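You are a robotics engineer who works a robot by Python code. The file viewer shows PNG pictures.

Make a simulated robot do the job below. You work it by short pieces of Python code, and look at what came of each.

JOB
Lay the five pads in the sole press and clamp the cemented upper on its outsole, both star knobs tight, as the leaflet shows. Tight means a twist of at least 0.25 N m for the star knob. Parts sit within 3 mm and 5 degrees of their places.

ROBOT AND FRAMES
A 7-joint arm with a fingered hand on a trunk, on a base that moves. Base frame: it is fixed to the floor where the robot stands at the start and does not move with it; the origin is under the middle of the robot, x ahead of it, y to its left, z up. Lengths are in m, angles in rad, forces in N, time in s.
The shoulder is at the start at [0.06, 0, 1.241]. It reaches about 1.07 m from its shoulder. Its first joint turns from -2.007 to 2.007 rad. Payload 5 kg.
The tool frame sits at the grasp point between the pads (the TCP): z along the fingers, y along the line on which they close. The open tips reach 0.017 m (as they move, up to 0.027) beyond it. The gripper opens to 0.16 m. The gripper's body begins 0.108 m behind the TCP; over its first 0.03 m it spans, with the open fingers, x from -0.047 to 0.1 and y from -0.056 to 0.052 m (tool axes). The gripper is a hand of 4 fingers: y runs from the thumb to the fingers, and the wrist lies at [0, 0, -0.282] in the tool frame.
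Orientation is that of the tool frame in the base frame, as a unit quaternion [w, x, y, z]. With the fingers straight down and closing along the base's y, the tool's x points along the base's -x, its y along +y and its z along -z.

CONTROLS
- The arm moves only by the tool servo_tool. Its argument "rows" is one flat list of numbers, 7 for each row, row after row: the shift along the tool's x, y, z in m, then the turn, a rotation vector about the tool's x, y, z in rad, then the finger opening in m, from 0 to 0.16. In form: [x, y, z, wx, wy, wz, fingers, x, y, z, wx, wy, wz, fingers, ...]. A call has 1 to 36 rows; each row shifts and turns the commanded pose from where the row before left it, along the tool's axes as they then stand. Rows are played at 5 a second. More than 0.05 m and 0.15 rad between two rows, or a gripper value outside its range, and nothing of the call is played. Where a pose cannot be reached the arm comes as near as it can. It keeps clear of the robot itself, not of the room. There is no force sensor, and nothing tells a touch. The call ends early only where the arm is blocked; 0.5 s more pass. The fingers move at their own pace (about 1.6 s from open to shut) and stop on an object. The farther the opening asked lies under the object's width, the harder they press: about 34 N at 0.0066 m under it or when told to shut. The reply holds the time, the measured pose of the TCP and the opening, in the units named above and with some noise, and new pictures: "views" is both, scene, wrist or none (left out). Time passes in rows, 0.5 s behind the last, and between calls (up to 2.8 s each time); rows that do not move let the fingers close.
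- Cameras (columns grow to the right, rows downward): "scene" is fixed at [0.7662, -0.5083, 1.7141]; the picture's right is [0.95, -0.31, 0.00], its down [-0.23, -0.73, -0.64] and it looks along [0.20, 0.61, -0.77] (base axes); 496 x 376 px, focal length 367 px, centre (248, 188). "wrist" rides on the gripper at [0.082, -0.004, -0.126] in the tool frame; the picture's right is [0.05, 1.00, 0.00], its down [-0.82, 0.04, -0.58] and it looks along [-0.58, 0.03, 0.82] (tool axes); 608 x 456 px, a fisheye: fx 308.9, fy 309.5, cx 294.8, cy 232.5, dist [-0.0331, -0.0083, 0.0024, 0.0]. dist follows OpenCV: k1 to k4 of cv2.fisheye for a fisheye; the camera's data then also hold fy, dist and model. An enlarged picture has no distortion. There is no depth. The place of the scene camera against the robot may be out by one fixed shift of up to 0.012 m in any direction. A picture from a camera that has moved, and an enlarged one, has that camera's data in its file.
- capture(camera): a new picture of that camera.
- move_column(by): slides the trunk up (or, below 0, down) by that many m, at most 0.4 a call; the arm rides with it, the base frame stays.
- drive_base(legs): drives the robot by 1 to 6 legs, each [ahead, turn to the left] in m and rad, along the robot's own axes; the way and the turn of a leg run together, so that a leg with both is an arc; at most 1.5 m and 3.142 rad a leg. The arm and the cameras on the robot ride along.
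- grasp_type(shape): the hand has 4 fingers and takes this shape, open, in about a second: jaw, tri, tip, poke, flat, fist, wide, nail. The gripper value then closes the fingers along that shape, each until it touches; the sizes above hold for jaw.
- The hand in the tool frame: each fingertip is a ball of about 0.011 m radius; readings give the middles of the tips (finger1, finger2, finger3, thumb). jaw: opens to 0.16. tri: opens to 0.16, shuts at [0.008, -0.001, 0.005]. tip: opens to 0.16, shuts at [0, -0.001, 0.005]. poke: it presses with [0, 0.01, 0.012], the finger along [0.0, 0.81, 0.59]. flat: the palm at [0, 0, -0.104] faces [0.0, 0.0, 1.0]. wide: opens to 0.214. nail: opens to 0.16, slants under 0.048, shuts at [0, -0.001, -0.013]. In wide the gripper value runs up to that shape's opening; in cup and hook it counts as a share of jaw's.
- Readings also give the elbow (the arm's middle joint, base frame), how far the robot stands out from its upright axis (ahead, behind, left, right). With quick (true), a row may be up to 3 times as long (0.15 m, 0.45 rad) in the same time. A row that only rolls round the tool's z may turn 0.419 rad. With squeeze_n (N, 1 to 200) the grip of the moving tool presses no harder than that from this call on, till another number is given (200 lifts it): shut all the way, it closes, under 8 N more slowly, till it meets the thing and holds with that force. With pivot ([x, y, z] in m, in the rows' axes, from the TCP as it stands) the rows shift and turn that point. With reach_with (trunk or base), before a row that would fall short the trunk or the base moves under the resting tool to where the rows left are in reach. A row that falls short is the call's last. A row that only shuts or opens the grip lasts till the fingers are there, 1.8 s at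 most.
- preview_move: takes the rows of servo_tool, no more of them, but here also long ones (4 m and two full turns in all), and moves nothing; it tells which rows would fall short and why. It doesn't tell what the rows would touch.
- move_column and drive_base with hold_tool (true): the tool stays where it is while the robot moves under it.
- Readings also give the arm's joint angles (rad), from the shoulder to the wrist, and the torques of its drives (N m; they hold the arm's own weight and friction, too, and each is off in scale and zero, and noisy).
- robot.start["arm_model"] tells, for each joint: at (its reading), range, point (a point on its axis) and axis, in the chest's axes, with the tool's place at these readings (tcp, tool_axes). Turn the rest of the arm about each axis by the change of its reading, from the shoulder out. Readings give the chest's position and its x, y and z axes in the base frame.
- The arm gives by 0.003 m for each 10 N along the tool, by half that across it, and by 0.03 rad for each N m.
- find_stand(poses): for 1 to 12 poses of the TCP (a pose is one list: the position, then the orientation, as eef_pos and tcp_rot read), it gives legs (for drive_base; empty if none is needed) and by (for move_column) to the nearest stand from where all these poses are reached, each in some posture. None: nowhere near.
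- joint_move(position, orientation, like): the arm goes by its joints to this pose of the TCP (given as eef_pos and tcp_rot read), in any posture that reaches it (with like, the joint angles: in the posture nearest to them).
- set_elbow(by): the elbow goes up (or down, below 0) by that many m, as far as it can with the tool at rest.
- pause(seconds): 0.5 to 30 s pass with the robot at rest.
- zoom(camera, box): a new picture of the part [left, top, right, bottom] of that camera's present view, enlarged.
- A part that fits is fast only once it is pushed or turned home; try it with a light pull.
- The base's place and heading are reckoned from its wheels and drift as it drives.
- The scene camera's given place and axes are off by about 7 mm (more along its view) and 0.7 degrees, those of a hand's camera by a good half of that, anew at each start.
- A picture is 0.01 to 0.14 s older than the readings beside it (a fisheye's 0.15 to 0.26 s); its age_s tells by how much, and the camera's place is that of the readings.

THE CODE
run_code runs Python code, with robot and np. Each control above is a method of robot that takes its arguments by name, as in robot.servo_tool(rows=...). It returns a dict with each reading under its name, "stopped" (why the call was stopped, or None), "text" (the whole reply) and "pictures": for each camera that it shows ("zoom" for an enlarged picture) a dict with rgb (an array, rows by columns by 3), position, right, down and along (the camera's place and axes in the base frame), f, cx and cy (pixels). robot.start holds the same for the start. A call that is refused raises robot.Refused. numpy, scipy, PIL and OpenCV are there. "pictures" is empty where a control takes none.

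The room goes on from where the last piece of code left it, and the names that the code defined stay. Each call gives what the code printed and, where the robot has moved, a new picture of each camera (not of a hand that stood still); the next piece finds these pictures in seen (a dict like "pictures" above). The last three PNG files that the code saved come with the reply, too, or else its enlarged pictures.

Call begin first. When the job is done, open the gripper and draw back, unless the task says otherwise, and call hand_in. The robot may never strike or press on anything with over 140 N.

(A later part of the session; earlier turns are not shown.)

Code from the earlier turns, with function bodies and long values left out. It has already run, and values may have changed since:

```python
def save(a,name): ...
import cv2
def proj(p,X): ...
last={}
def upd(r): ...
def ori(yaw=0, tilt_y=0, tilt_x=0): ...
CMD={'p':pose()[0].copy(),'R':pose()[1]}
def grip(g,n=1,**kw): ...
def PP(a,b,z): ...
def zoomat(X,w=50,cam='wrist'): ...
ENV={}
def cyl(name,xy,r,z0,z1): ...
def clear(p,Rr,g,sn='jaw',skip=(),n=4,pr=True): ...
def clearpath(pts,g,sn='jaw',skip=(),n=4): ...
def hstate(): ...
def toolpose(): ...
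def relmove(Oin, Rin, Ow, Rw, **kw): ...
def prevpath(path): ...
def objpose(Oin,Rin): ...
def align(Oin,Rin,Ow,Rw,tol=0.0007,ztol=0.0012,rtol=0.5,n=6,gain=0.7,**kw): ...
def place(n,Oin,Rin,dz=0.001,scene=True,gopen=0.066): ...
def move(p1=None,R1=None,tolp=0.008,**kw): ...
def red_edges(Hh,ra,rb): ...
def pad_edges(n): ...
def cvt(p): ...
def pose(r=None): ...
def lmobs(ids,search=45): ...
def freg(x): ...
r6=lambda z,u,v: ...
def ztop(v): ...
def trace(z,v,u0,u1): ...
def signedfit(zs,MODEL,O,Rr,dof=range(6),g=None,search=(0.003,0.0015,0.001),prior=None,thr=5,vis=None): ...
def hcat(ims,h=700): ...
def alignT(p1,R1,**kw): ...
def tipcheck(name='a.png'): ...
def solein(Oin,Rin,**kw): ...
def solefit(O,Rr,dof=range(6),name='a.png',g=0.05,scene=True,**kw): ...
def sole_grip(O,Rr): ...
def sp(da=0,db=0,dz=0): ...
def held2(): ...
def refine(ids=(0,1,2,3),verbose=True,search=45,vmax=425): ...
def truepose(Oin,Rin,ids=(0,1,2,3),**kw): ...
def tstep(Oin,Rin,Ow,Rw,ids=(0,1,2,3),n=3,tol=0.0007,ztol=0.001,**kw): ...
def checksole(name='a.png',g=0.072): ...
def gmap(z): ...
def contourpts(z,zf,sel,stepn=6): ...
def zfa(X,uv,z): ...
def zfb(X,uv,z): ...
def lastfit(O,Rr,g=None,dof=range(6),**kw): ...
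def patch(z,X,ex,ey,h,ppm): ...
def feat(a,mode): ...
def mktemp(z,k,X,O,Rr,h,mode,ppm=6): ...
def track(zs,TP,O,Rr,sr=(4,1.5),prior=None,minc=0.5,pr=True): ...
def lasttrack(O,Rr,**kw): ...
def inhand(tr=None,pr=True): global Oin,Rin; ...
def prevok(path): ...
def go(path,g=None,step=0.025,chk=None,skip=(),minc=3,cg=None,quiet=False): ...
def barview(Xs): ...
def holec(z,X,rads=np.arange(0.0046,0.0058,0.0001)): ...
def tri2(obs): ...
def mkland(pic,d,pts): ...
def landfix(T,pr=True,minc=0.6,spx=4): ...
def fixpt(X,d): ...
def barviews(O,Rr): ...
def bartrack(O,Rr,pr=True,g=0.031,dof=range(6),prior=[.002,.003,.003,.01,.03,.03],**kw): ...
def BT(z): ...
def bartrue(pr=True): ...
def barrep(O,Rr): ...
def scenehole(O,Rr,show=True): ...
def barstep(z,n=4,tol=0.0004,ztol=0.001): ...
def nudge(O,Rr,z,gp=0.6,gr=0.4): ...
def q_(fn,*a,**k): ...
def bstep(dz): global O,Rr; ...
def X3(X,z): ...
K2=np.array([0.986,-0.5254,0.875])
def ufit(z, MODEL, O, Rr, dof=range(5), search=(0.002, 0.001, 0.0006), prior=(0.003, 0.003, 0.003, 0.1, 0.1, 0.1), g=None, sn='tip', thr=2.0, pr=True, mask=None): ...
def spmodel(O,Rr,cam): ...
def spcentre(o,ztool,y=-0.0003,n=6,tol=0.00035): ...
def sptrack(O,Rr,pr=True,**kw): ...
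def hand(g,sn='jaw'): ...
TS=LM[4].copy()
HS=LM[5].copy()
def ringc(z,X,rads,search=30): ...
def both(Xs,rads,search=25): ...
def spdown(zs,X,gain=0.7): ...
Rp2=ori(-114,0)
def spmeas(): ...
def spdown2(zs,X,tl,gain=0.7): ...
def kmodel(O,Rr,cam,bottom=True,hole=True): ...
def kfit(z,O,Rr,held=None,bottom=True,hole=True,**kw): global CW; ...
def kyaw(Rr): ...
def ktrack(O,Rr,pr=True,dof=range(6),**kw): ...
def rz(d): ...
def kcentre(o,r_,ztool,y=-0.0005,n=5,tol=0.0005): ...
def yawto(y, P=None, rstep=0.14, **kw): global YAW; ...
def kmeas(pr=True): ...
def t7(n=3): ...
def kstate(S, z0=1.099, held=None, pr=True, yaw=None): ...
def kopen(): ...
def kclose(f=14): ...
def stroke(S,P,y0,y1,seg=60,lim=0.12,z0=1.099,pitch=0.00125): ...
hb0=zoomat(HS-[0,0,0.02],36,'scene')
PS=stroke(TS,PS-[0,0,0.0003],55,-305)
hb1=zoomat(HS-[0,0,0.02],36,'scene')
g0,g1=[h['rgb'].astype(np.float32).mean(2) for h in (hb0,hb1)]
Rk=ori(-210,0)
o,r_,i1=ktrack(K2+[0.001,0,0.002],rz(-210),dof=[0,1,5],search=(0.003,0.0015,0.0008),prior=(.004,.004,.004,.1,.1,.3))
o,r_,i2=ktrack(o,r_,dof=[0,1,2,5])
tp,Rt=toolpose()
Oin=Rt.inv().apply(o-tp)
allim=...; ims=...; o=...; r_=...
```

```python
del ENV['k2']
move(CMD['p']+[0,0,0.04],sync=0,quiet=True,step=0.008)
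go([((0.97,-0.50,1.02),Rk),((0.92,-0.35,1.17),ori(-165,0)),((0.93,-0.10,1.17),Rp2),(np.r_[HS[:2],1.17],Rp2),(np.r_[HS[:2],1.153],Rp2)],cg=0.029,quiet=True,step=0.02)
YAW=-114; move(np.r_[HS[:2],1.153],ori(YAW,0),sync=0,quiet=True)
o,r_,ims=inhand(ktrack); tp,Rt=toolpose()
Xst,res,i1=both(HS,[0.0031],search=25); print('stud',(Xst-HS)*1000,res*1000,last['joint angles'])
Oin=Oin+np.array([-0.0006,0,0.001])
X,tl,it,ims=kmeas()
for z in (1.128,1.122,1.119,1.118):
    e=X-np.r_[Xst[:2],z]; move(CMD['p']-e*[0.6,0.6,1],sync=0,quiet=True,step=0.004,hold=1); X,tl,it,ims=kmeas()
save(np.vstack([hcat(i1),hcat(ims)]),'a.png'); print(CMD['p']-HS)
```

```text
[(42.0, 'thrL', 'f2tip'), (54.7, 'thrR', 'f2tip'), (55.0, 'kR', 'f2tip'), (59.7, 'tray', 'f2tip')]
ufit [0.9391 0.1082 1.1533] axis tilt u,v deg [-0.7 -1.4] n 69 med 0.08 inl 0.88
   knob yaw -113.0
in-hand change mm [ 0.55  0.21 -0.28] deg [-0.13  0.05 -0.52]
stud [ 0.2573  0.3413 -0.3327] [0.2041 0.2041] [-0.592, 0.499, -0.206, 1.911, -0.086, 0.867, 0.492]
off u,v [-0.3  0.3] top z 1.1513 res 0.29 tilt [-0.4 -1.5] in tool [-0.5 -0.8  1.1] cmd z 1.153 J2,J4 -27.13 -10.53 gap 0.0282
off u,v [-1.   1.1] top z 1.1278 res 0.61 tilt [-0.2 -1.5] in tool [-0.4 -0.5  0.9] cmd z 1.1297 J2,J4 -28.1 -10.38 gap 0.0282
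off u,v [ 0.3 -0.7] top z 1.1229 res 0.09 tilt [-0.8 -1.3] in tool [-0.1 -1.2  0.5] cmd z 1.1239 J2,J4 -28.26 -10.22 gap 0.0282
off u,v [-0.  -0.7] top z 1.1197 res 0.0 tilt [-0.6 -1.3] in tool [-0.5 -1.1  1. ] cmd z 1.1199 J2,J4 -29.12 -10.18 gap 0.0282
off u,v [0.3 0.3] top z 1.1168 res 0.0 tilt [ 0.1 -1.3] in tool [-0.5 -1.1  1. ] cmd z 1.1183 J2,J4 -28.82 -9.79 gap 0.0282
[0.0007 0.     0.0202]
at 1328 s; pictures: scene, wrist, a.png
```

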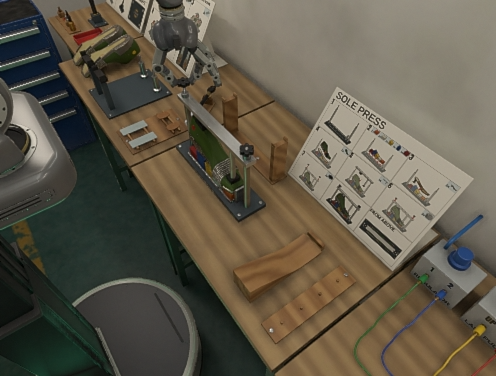

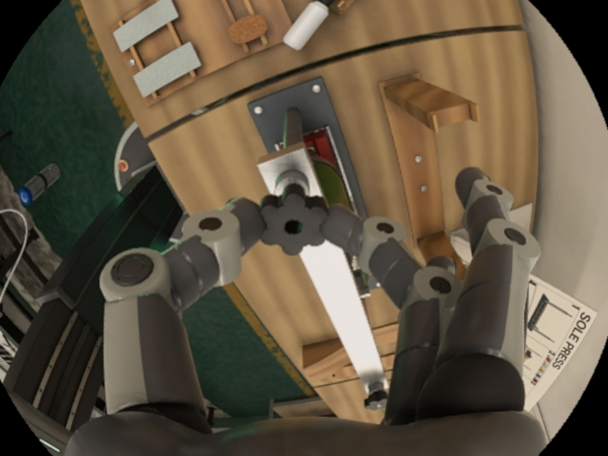

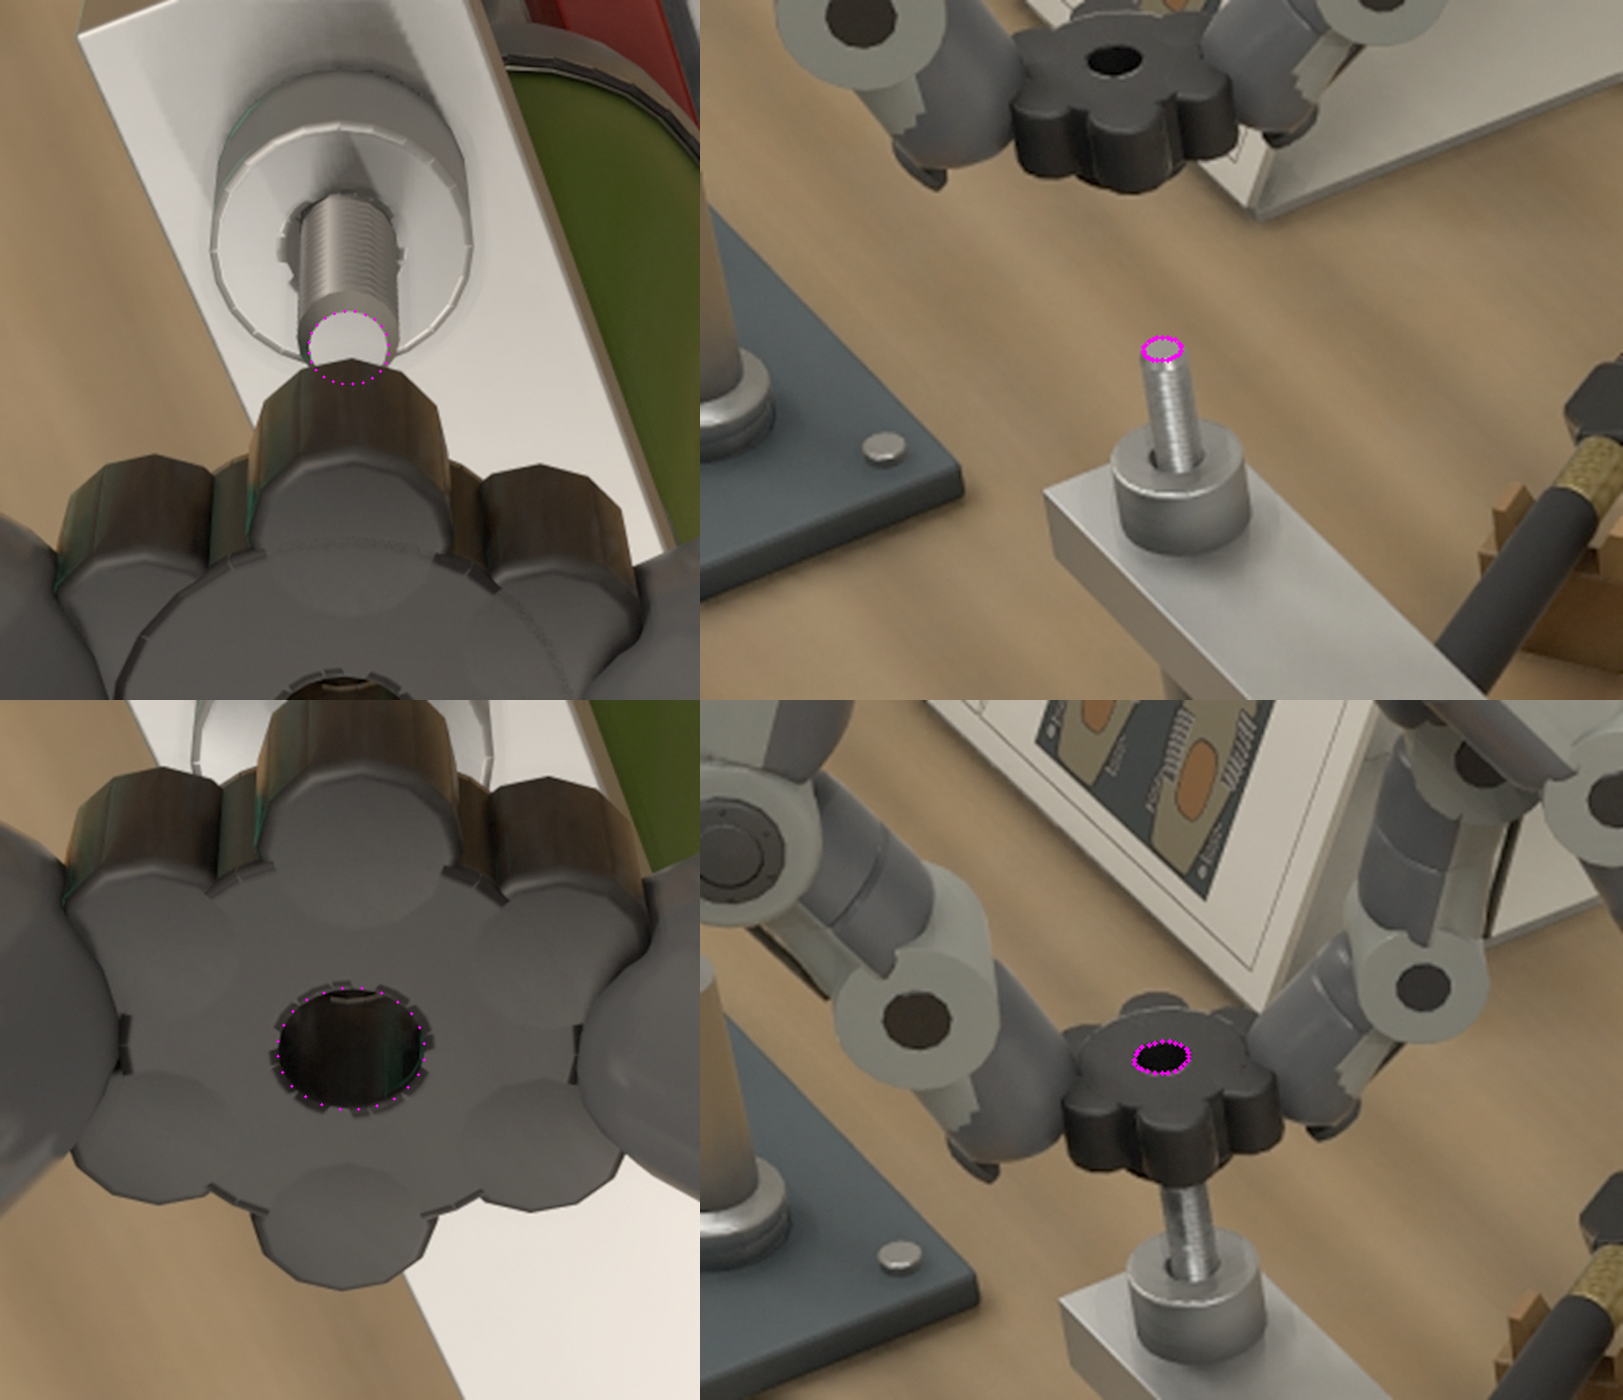

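```python
Oin=np.array([-0.0003,-0.001,0.0008])
for i in range(14):
    e=X-Xst; move(CMD['p']-np.r_[e[:2]*0.3,0.0015 if (i<3 or X[2]<1.104) else 0.002],sync=0,quiet=True,step=0.002,hold=1); X,tl,it,ims=kmeas()
    if it[2]<-0.0015 or np.linalg.norm(tl)>5 or last['joint torques'][1]>-26.9 or CMD['p'][2]<1.0985: print('contact'); break
save(hcat(ims),'a.png'); print(CMD['p']-HS)
```

```text
off u,v [-0.9  0.6] top z 1.1154 res 0.41 tilt [ 0.5 -1. ] in tool [ 0.1 -0.7  0.2] cmd z 1.1168 J2,J4 -28.24 -10.17 gap 0.0282
off u,v [-0.4  0.1] top z 1.115 res 0.09 tilt [-0.2 -0.3] in tool [-0.  -1.1  0.3] cmd z 1.1153 J2,J4 -27.52 -9.57 gap 0.0282
off u,v [ 0.2 -0.3] top z 1.1123 res 0.15 tilt [ 0.5 -0.9] in tool [-0.3 -0.9  0.8] cmd z 1.1138 J2,J4 -28.52 -9.69 gap 0.0282
off u,v [ 1.6 -0.2] top z 1.1107 res 0.31 tilt [ 2.5 -1.4] in tool [-0.1 -0.3  0.6] cmd z 1.1118 J2,J4 -28.78 -10.22 gap 0.0278
off u,v [0.8 0.2] top z 1.108 res 0.1 tilt [ 1.6 -1.9] in tool [ 0.4  0.  -0.3] cmd z 1.1098 J2,J4 -28.19 -9.54 gap 0.0278
off u,v [-0.7 -0.3] top z 1.1058 res 1.05 tilt [ 1.8 -2.2] in tool [-0.4  1.   0.9] cmd z 1.1078 J2,J4 -28.87 -9.79 gap 0.0278
off u,v [0.6 1. ] top z 1.1038 res 0.25 tilt [ 1.7 -1.7] in tool [-0.4 -0.1  0.9] cmd z 1.1058 J2,J4 -28.95 -9.71 gap 0.0283
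off u,v [-0.1 -0.4] top z 1.1025 res 0.16 tilt [ 1.2 -1.8] in tool [-0.  -0.2  0.4] cmd z 1.1043 J2,J4 -28.09 -9.4 gap 0.0284
off u,v [-0.2 -0.9] top z 1.1019 res 0.33 tilt [ 1.4 -2. ] in tool [0.1 0.  0.2] cmd z 1.1028 J2,J4 -29.02 -9.59 gap 0.0284
off u,v [-0.7 -0.6] top z 1.1011 res 0.32 tilt [-0.8 -0.7] in tool [-0.1 -1.   0.6] cmd z 1.1013 J2,J4 -28.63 -9.48 gap 0.0284
off u,v [-0.2 -0.1] top z 1.0996 res 0.42 tilt [-3.4 -1.1] in tool [-0.3 -1.3 -0.2] cmd z 1.0998 J2,J4 -27.39 -8.55 gap 0.0282
off u,v [-0.2 -0.1] top z 1.0997 res 0.37 tilt [-2.1 -2. ] in tool [-0.2 -1.2 -0.5] cmd z 1.0983 J2,J4 -25.56 -8.04 gap 0.0288
contact
[0.0006 0.0002 0.0002]
at 1342 s; pictures: scene, wrist, a.png
```

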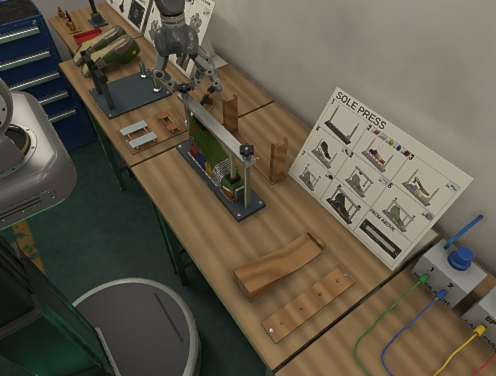

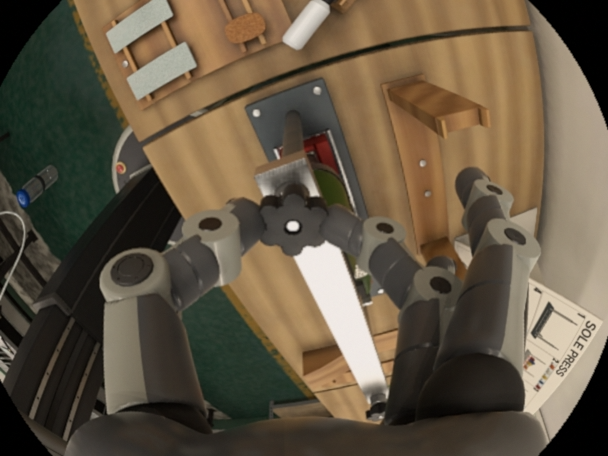

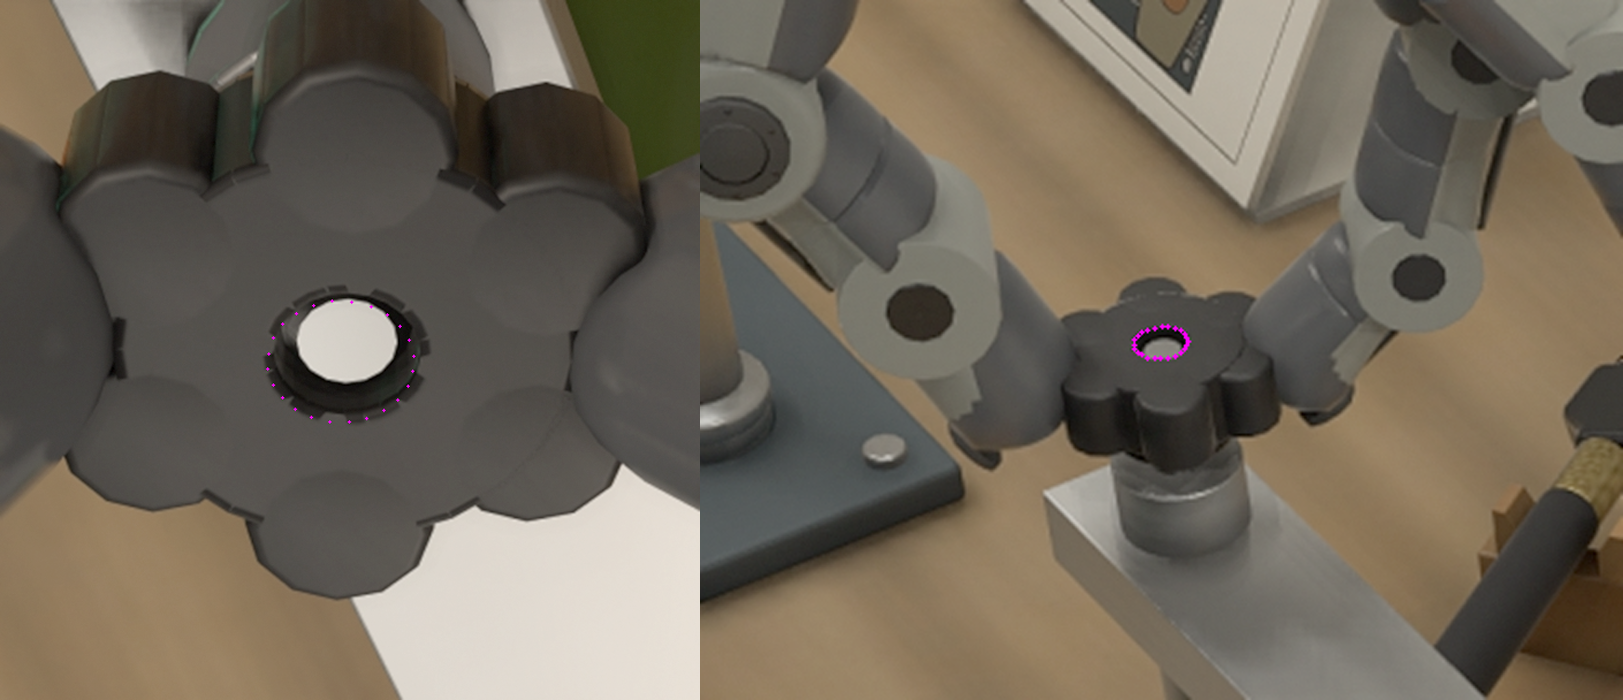

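```python
print(ENV['other'])
print(min(min(clear(np.r_[HS[:2],1.094],ori(y,0),0.047,'tip',skip=('thrL','spL'),pr=False)) for y in range(0,360,15)))
PS=np.r_[HS[:2]+[0.0005,0.0001],CMD['p'][2]+0.0005]
s0=kstate(HS)
PS=stroke(HS,PS,-114,-264,seg=50); s1=kstate(HS)
PS[2]+=0.0008
kopen(); s2=kstate(HS,held=False)
dy=(kyaw(s2[2])-YAW+30)%60-30; print(dy)
yawto(96,PS); print(last['joint angles']); s3=kstate(HS,held=False)
kclose(); PS=stroke(HS,PS-[0,0,0.0003],96,-264); s4=kstate(HS,z0=1.098)
save(hcat([s4[-1],zoomat(HS-[0,0,0.01],30,'scene')['rgb']]),'a.png')
```

```text
('b', array([0.98 , 0.32 , 0.886]), Rotation.from_matrix(array([[1., 0., 0.],
                            [0., 1., 0.],
                            [0., 0., 1.]])), array([0.22 , 0.13 , 0.034]))
(np.float64(10.8), 'bar', 'f2tip')
yaw -114 stud over knob top mm -1.49 miss 0.02 tilt [0.2 0.8] kyaw-hand 1.0 in tool [ 0.6 -1.2 -0.6] J2 -25.77 t7 -0.14 gap 0.0288 1452
  yaw -164 t7 -0.15 J2 -25.72 q7 1.196
  yaw -214 t7 -0.1 J2 -26.18 q7 1.883
  yaw -264 t7 -0.14 J2 -25.2 q7 2.564
yaw -264 stud over knob top mm -0.96 miss 0.06 tilt [ 0.5 -0.5] kyaw-hand 0.7 in tool [ 0.9 -0.7 -0.9] J2 -25.62 t7 -0.17 gap 0.0286 1598
yaw -264 stud over knob top mm -1.01 miss 0.04 tilt [-0.  -0.4] kyaw-hand 0.7 in tool [ 2.1  0.1 -2.5] J2 -26.65 t7 -0.13 gap 0.0454 1595
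0.59391720941926
[0.098, 0.698, 0.648, 1.923, -0.846, 0.848, -2.562]
yaw 96 stud over knob top mm -1.08 miss 0.01 tilt [0.2 0. ] kyaw-hand 0.7 in tool [ 2.4 -0.8 -3.1] J2 -26.99 t7 -0.1 gap 0.0459 1597
  yaw 36 t7 -0.17 J2 -28.61 q7 -1.658
  yaw -24 t7 -0.13 J2 -30.16 q7 -0.775
  yaw -84 t7 -0.1 J2 -30.36 q7 0.082
  yaw -144 t7 -0.22 J2 -30.91 q7 0.927
  yaw -204 t7 -0.15 J2 -28.83 q7 1.74
  yaw -264 t7 -0.14 J2 -28.05 q7 2.552
yaw -264 stud over knob top mm 0.3 miss 0.07 tilt [ 0.8 -0.5] kyaw-hand 0.2 in tool [ 1.  -0.3 -2.5] J2 -28.41 t7 -0.16 gap 0.027 1588
at 1380 s; pictures: scene, wrist, a.png
```

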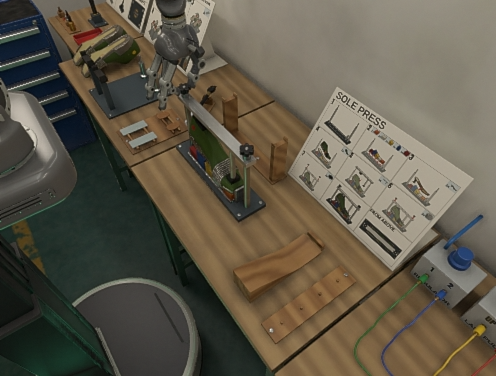

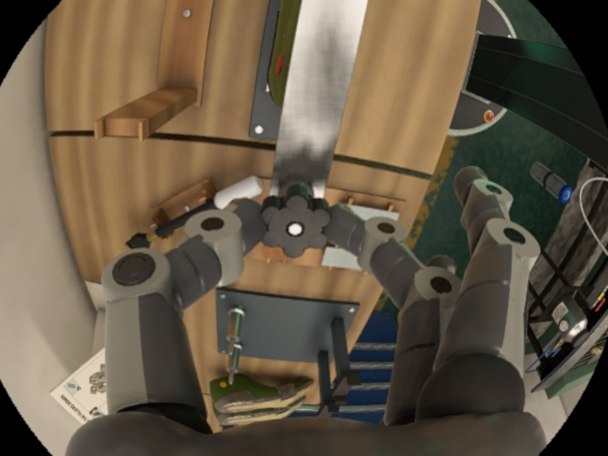

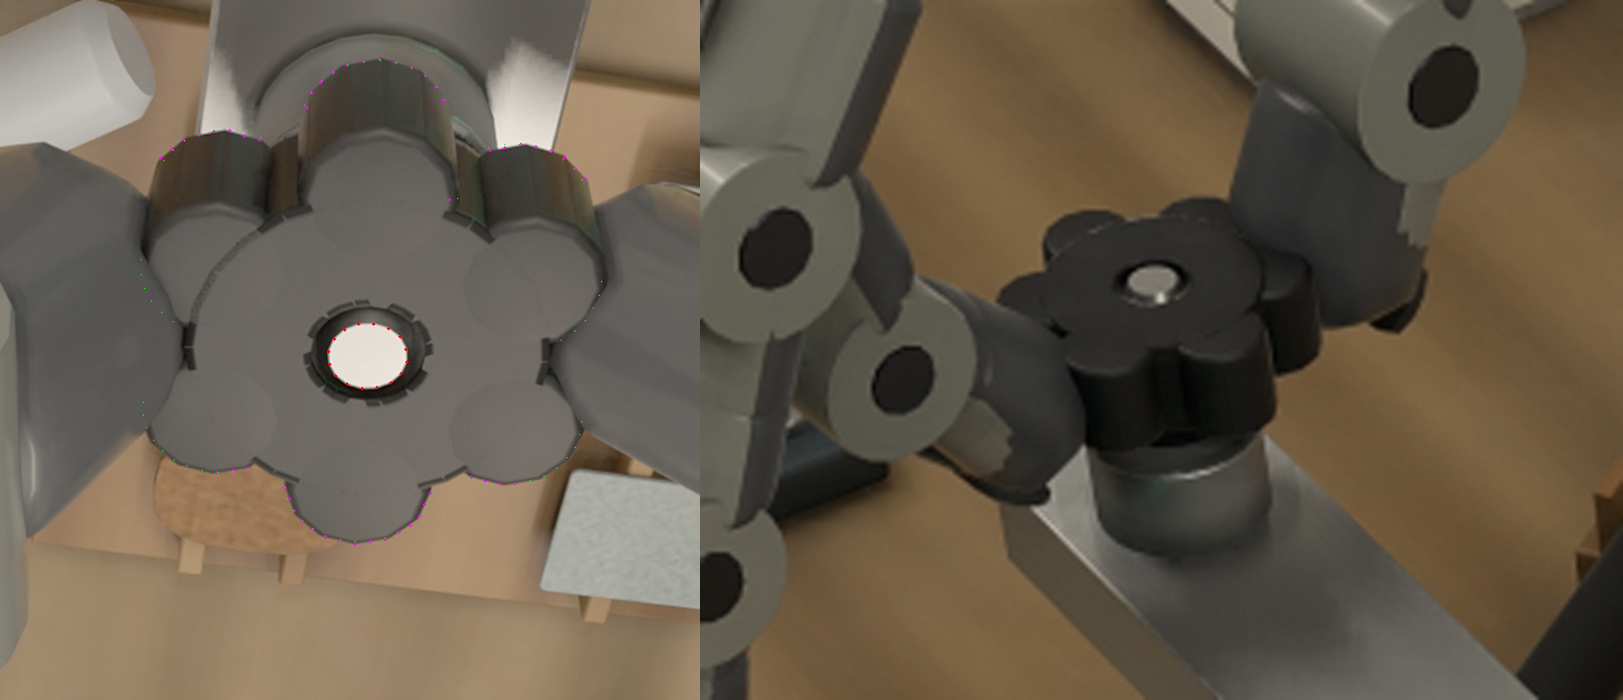

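```python
def barref():
    return [zoomat(X-[0,0,0.03],30,'scene') for X in (TS,HS)]
def barshift(ref):
    out=[]
    for z0,X,c in zip(ref,(TS,HS),(PP(0.175,-0.0155,1.0655),PP(-0.175,-0.0155,1.0655))):
        z1=zoomat(X-[0,0,0.03],30,'scene'); u,v=proj(z0,c)[0].astype(int)
        a,b=[q['rgb'].astype(np.float32).mean(2) for q in (z0,z1)]; T=a[v-22:v+22,u-22:u+22]; I=b[max(0,v-42):v+42,u-42:u+42]
        C=cv2.matchTemplate(I,T,cv2.TM_CCOEFF_NORMED); j,i=np.unravel_index(C.argmax(),C.shape)
        dy=j-20+(0.5*(C[j-1,i]-C[j+1,i])/(C[j-1,i]-2*C[j,i]+C[j+1,i]) if 0<j<C.shape[0]-1 else 0); dx=i-20
        ppm=np.linalg.norm(proj(z0,c+[0,0,0.001])[0]-proj(z0,c)[0]); out.append((round(float(-dy/ppm),2),int(dx),round(float(C[j,i]),2)))
    print('  bar ends rise mm (toe, heel)',out)
PS[2]+=0.0015
kopen(); yawto(96,PS); s3=kstate(HS,held=False,z0=1.098); BREF=barref()
kclose(); PS=stroke(HS,PS-[0,0,0.0003],96,-264); s4=kstate(HS,z0=1.097); barshift(BREF)
PS[2]+=0.0003
kopen(); yawto(96,PS); kclose()
for y in (36,-24,-84,-144):
    PS=stroke(HS,PS,YAW,y); s4=kstate(HS,z0=1.096); barshift(BREF)
    if abs(t7(2)+0.14)>0.1: print('contact'); break
save(hcat([s4[-1],zoomat(HS-[0,0,0.01],30,'scene')['rgb']]),'a.png')
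```

```text
yaw 96 stud over knob top mm 0.11 miss 0.04 tilt [0.3 0. ] kyaw-hand 0.2 in tool [ 2.7 -0.6 -1.6] J2 -27.58 t7 -0.09 gap 0.0463 1553
  yaw 36 t7 -0.04 J2 -26.63 q7 -1.642
  yaw -24 t7 -0.1 J2 -27.52 q7 -0.764
  yaw -84 t7 -0.11 J2 -28.02 q7 0.082
  yaw -144 t7 -0.12 J2 -28.08 q7 0.927
  yaw -204 t7 -0.08 J2 -27.35 q7 1.747
  yaw -264 t7 -0.14 J2 -26.8 q7 2.564
yaw -264 stud over knob top mm 1.56 miss 0.07 tilt [ 0.8 -0.6] kyaw-hand 0.0 in tool [ 1.  -0.7 -1. ] J2 -26.83 t7 -0.17 gap 0.0254 1555
  bar ends rise mm (toe, heel) [(-0.03, 0, 0.97), (-5.54, 20, 0.81)]
  yaw 36 t7 -0.09 J2 -30.06 q7 -1.646
yaw 36 stud over knob top mm 1.78 miss 0.01 tilt [-0.6 -0.2] kyaw-hand 0.5 in tool [ 1.8 -0.1 -2. ] J2 -29.3 t7 -0.1 gap 0.0283 1097
  bar ends rise mm (toe, heel) [(-0.02, 0, 0.98), (0.15, 0, 0.72)]
  yaw -24 t7 -0.09 J2 -29.21 q7 -0.759
yaw -24 stud over knob top mm 1.97 miss 0.0 tilt [-0.4  0.2] kyaw-hand 0.3 in tool [ 1.2 -0.3 -2. ] J2 -29.88 t7 -0.16 gap 0.0283 833
  bar ends rise mm (toe, heel) [(0.0, 0, 1.0), (0.04, 0, 0.7)]
  yaw -84 t7 -0.08 J2 -32.01 q7 0.079
yaw -84 stud over knob top mm 2.2 miss 0.08 tilt [-0.2  0.7] kyaw-hand -0.4 in tool [ 1.  -0.1 -2. ] J2 -31.2 t7 -0.12 gap 0.0283 1425
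  bar ends rise mm (toe, heel) [(-0.01, 0, 0.98), (-4.46, 16, 0.91)]
  yaw -144 t7 -0.1 J2 -30.2 q7 0.922
yaw -144 stud over knob top mm 2.27 miss 0.01 tilt [0.2 0.5] kyaw-hand -0.2 in tool [ 0.5  0.5 -1.7] J2 -30.58 t7 -0.1 gap 0.0282 1280
  bar ends rise mm (toe, heel) [(-0.02, 0, 0.98), (0.3, -1, 0.75)]
at 1443 s; pictures: scene, wrist, a.png
```

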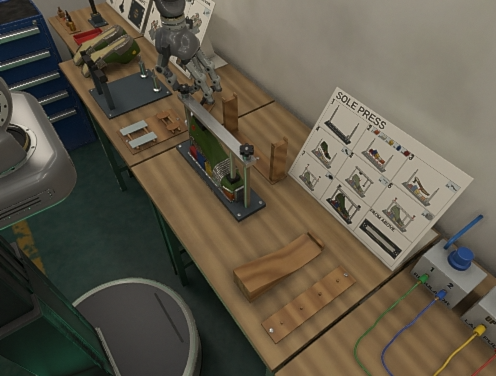

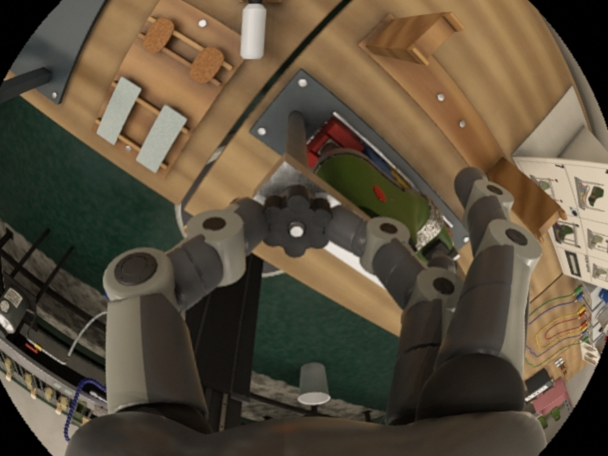

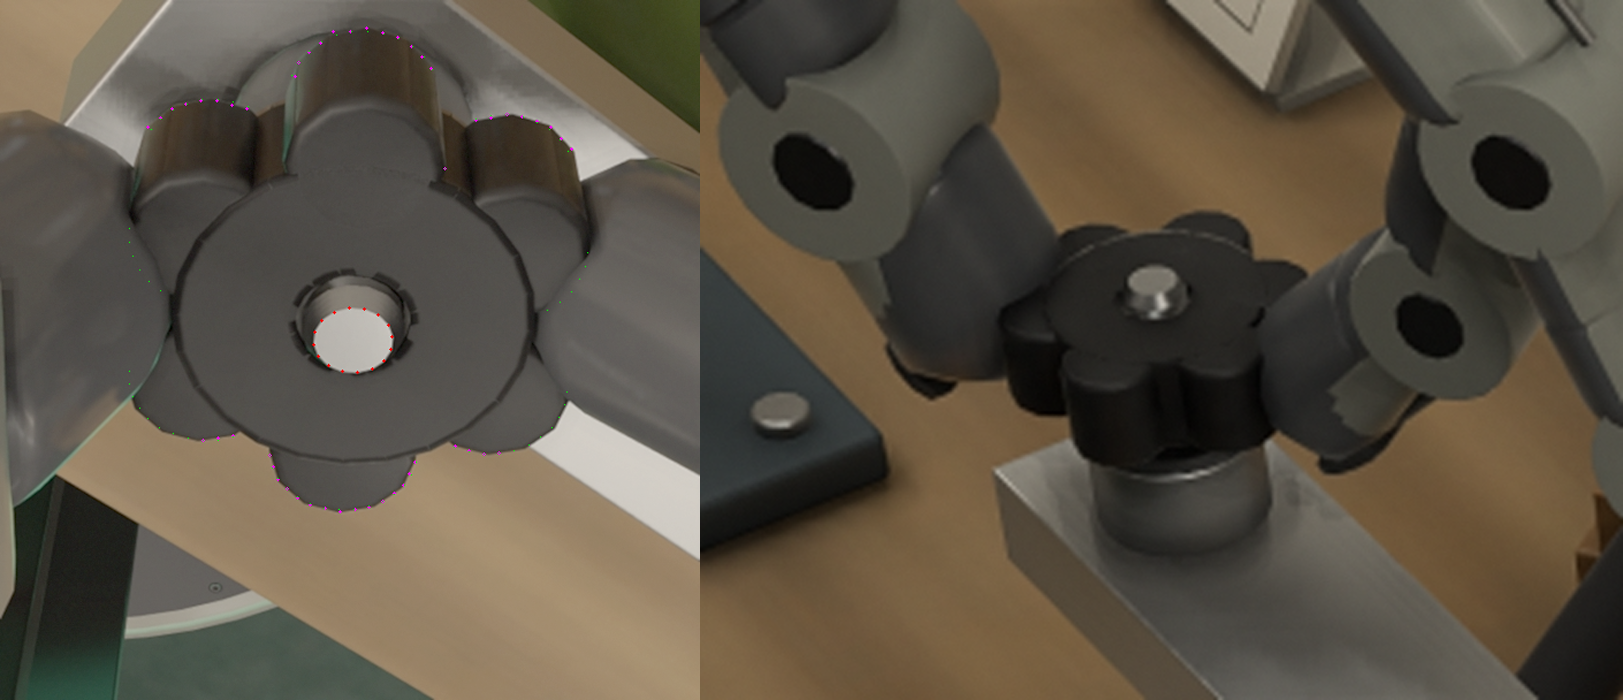

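```python
for y in (-174,-204,-234,-264):
    PS=stroke(HS,PS,YAW,y,seg=30,lim=0.3); s4=kstate(HS,z0=1.096); barshift(BREF); t=t7(3); print('  t7 mean',t)
    if abs(t+0.13)>0.08: print('contact'); break
save(hcat([s4[-1],zoomat(HS-[0,0,0.01],30,'scene')['rgb']]),'a.png')
```

```text
yaw -174 t7 -0.09 J2 -30.18 q7 1.342
yaw -174 stud over knob top mm 2.4 miss 0.01 tilt [0.4 0.7] kyaw-hand -0.1 in tool [ 0.9  0.8 -1.9] J2 -30.68 t7 -0.13 gap 0.0277 846
  bar ends rise mm (toe, heel) [(-0.02, 0, 0.98), (0.38, -2, 0.65)]
  t7 mean -0.123
  yaw -204 t7 -0.11 J2 -28.12 q7 1.756
yaw -204 stud over knob top mm 2.54 miss 0.03 tilt [ 0.1 -0.3] kyaw-hand -0.1 in tool [ 0.9  0.7 -1.3] J2 -28.41 t7 -0.11 gap 0.0284 1127
  bar ends rise mm (toe, heel) [(-0.0, 0, 1.0), (-1.06, 5, 0.78)]
  t7 mean -0.11
  yaw -234 t7 -0.09 J2 -28.49 q7 2.157
yaw -234 stud over knob top mm 2.63 miss 0.17 tilt [1.4 0.1] kyaw-hand 0.5 in tool [ 1.   0.5 -1.2] J2 -28.51 t7 -0.12 gap 0.0272 1521
  bar ends rise mm (toe, heel) [(-0.02, 0, 0.98), (2.78, -17, 0.77)]
  t7 mean -0.123
  yaw -264 t7 -0.13 J2 -28.36 q7 2.571
yaw -264 stud over knob top mm 2.76 miss 0.11 tilt [ 0.7 -0.2] kyaw-hand 0.3 in tool [ 1.   0.1 -1.1] J2 -28.49 t7 -0.14 gap 0.0263 1545
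  bar ends rise mm (toe, heel) [(-0.03, 0, 0.97), (-5.54, 20, 0.79)]
  t7 mean -0.07
at 1457 s; pictures: scene, wrist, a.png
```

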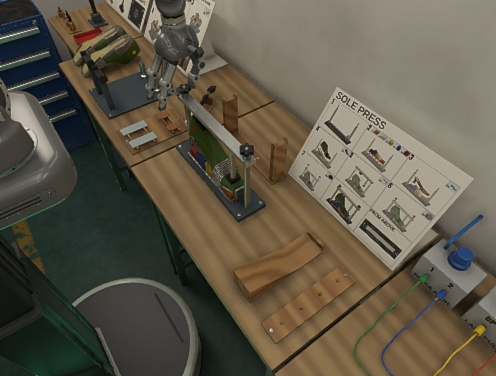

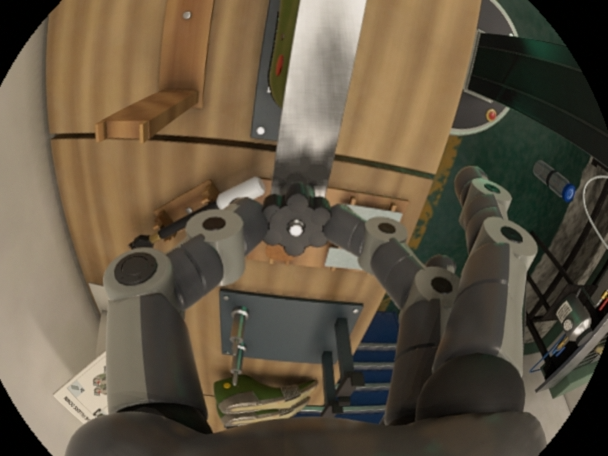

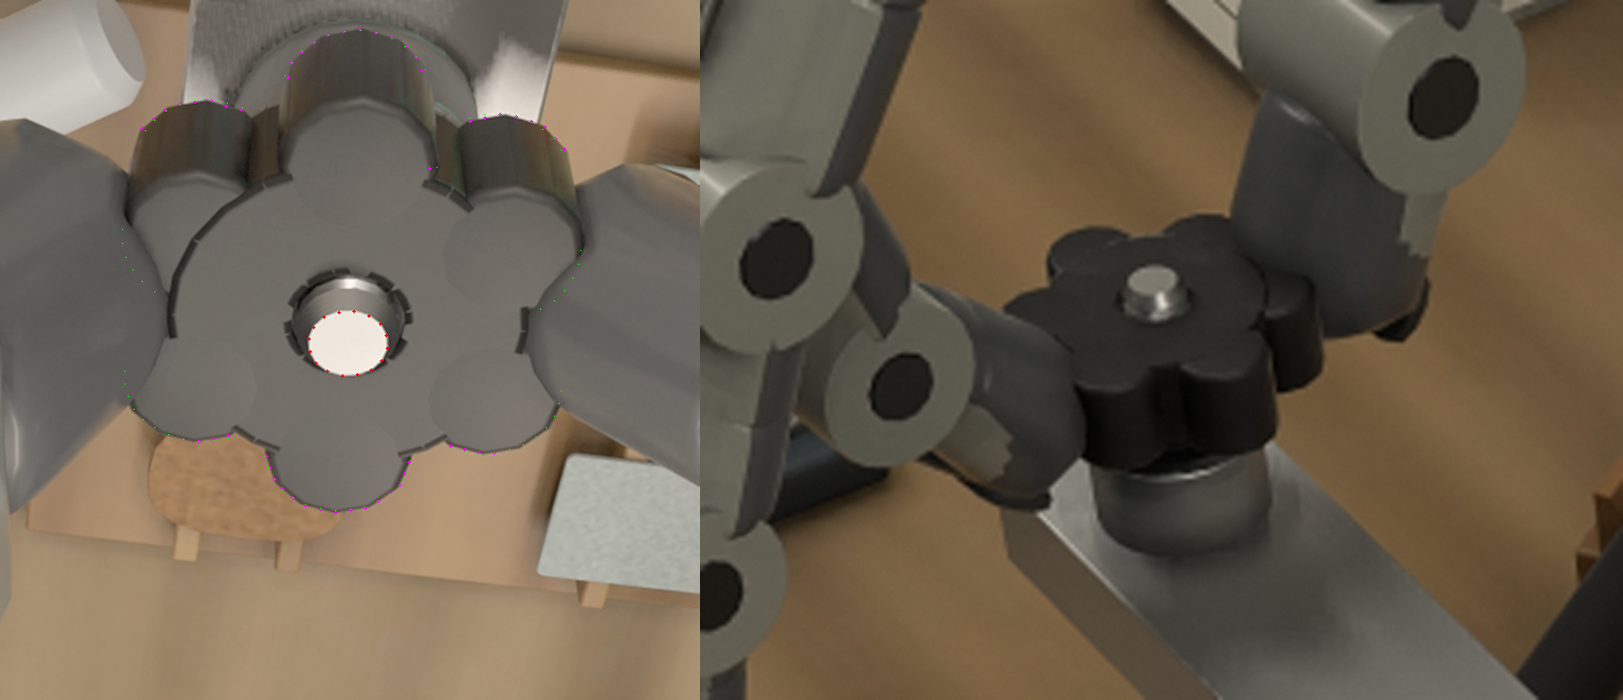

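```python
PS[2]+=0.0002
kopen(); yawto(36,PS); b0=t7(6); print('free',b0); kclose(); print('closed',t7(4))
for y in range(16,-125,-20):
    PS=stroke(HS,PS,YAW,y,seg=30,lim=0.3); s4=kstate(HS,z0=1.0955); barshift(BREF); t=t7(4); print('  t7 mean',t)
    if abs(t+0.12)>0.09: print('contact'); break
save(hcat([s4[-1],zoomat(HS-[0,0,0.01],30,'scene')['rgb']]),'a.png')
```

```text
free -0.147
closed -0.15
  yaw 16 t7 -0.11 J2 -30.47 q7 -1.34
yaw 16 stud over knob top mm 2.69 miss 0.03 tilt [0.2 0.4] kyaw-hand 0.0 in tool [ 1.5 -2.4 -0.5] J2 -30.55 t7 -0.14 gap 0.0273 1024
  bar ends rise mm (toe, heel) [(-0.0, 0, 1.0), (0.35, -1, 0.61)]
  t7 mean -0.125
  yaw -4 t7 -0.07 J2 -31.61 q7 -1.051
yaw -4 stud over knob top mm 2.86 miss 0.01 tilt [ 0.1 -0. ] kyaw-hand 0.2 in tool [ 1.3 -2.3 -0.2] J2 -31.58 t7 -0.16 gap 0.0269 913
  bar ends rise mm (toe, heel) [(0.0, 0, 1.0), (0.02, -1, 0.52)]
  t7 mean -0.125
  yaw -24 t7 -0.08 J2 -30.82 q7 -0.761
yaw -24 stud over knob top mm 3.06 miss 0.05 tilt [-0.4  0.2] kyaw-hand 0.2 in tool [ 1.  -2.4  0. ] J2 -31.47 t7 -0.09 gap 0.0265 850
  bar ends rise mm (toe, heel) [(-0.02, 0, 0.98), (0.03, 0, 0.7)]
  t7 mean -0.095
  yaw -44 t7 -0.15 J2 -30.7 q7 -0.466
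yaw -44 stud over knob top mm 2.88 miss 0.03 tilt [ 0.1 -0.3] kyaw-hand 0.2 in tool [ 1.  -2.2 -0.2] J2 -31.31 t7 -0.12 gap 0.0265 763
  bar ends rise mm (toe, heel) [(-0.02, 0, 0.98), (5.54, 20, 0.19)]
  t7 mean -0.138
  yaw -64 t7 -0.1 J2 -31.84 q7 -0.182
yaw -64 stud over knob top mm 2.97 miss 0.03 tilt [-0.1  0.1] kyaw-hand -0.0 in tool [ 0.9 -2.  -0.2] J2 -32.21 t7 -0.12 gap 0.0265 880
  bar ends rise mm (toe, heel) [(-0.01, 0, 0.98), (5.54, -5, 0.39)]
  t7 mean -0.163
  yaw -84 t7 -0.12 J2 -32.28 q7 0.108
yaw -84 stud over knob top mm 3.05 miss 0.05 tilt [-0.2  0.4] kyaw-hand -0.0 in tool [ 0.7 -1.6 -0. ] J2 -31.53 t7 -0.15 gap 0.0263 1349
  bar ends rise mm (toe, heel) [(0.01, 0, 1.0), (-3.65, 13, 0.9)]
  t7 mean -0.108
  yaw -104 t7 -0.09 J2 -31.2 q7 0.389
yaw -104 stud over knob top mm 3.08 miss 0.22 tilt [ 0.6 -0.2] kyaw-hand -0.7 in tool [ 1.  -1.2 -0.4] J2 -31.44 t7 -0.1 gap 0.0262 1320
  bar ends rise mm (toe, heel) [(-0.01, 0, 0.98), (0.03, 0, 0.79)]
  t7 mean -0.095
  yaw -124 t7 -0.11 J2 -31.16 q7 0.674
yaw -124 stud over knob top mm 3.8 miss 0.32 tilt [1.6 1.1] kyaw-hand -1.1 in tool [ 1.1 -0.8  0.1] J2 -32.07 t7 -0.17 gap 0.0261 1544
  bar ends rise mm (toe, heel) [(0.01, 0, 1.0), (-0.07, 0, 0.73)]
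  t7 mean -0.122
at 1507 s; pictures: scene, wrist, a.png
```

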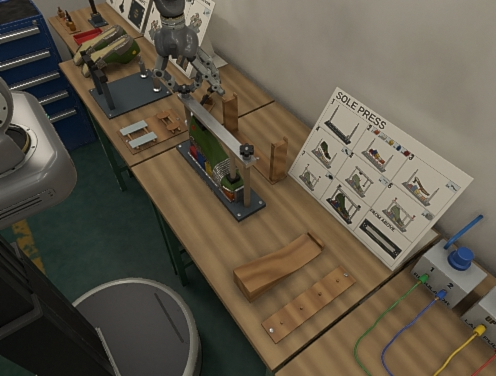

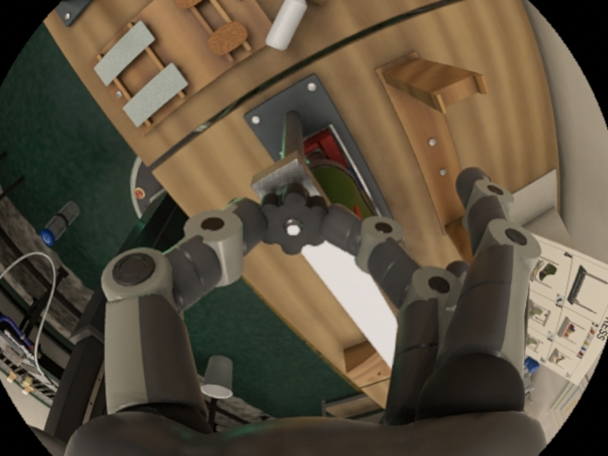

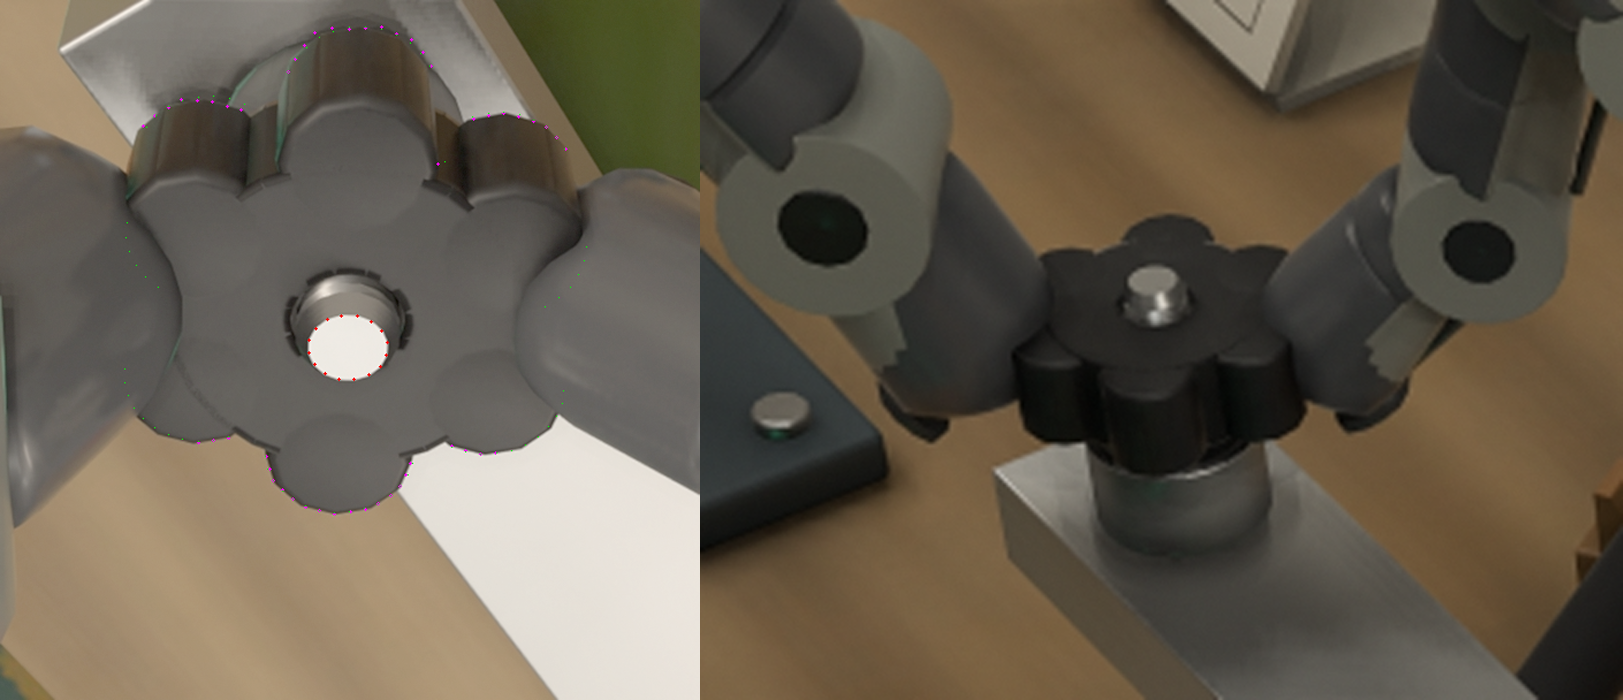

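```python
for y in range(-144,-265,-20):
    PS=stroke(HS,PS,YAW,y,seg=30,lim=0.5); s4=kstate(HS,z0=1.095); barshift(BREF); t=t7(4); print('  t7 mean',t)
    if abs(t+0.12)>0.09: print('contact'); break
save(hcat([s4[-1],zoomat(HS-[0,0,0.01],30,'scene')['rgb']]),'a.png')
```

```text
yaw -144 t7 -0.18 J2 -30.36 q7 0.944
yaw -144 stud over knob top mm 3.81 miss 0.21 tilt [0.7 2. ] kyaw-hand 0.5 in tool [ 0.7 -1.3  0.5] J2 -31.07 t7 -0.14 gap 0.0262 1268
  bar ends rise mm (toe, heel) [(0.02, -1, 0.96), (0.06, 0, 0.77)]
  t7 mean -0.155
  yaw -164 t7 -0.07 J2 -30.25 q7 1.22
yaw -164 stud over knob top mm 3.44 miss 0.02 tilt [0.8 0. ] kyaw-hand 0.1 in tool [ 0.9 -0.7 -0.1] J2 -30.67 t7 -0.07 gap 0.0263 960
  bar ends rise mm (toe, heel) [(-0.15, -2, 0.95), (0.27, -1, 0.73)]
  t7 mean -0.11
  yaw -184 t7 -0.09 J2 -31.57 q7 1.499
yaw -184 stud over knob top mm 3.67 miss 0.01 tilt [0.9 0. ] kyaw-hand 0.5 in tool [ 1.1 -0.8  0.1] J2 -32.45 t7 -0.11 gap 0.0263 774
  bar ends rise mm (toe, heel) [(-0.14, -2, 0.96), (0.06, -1, 0.59)]
  t7 mean -0.065
  yaw -204 t7 0.0 J2 -31.04 q7 1.77
yaw -204 stud over knob top mm 3.48 miss 0.1 tilt [0.3 0.1] kyaw-hand 1.1 in tool [ 1.2 -0.9  0. ] J2 -31.69 t7 -0.07 gap 0.0261 1031
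  bar ends rise mm (toe, heel) [(-0.17, -2, 0.96), (-1.1, 5, 0.79)]
  t7 mean -0.048
  yaw -224 t7 0.01 J2 -30.03 q7 2.023
yaw -224 stud over knob top mm 3.25 miss 0.08 tilt [-0.   0.5] kyaw-hand 1.5 in tool [ 1.2 -1.1 -0. ] J2 -30.85 t7 -0.04 gap 0.0261 1425
  bar ends rise mm (toe, heel) [(-0.19, -2, 0.97), (-4.77, 16, 0.58)]
  t7 mean -0.013
contact
at 1524 s; pictures: scene, wrist, a.png
```

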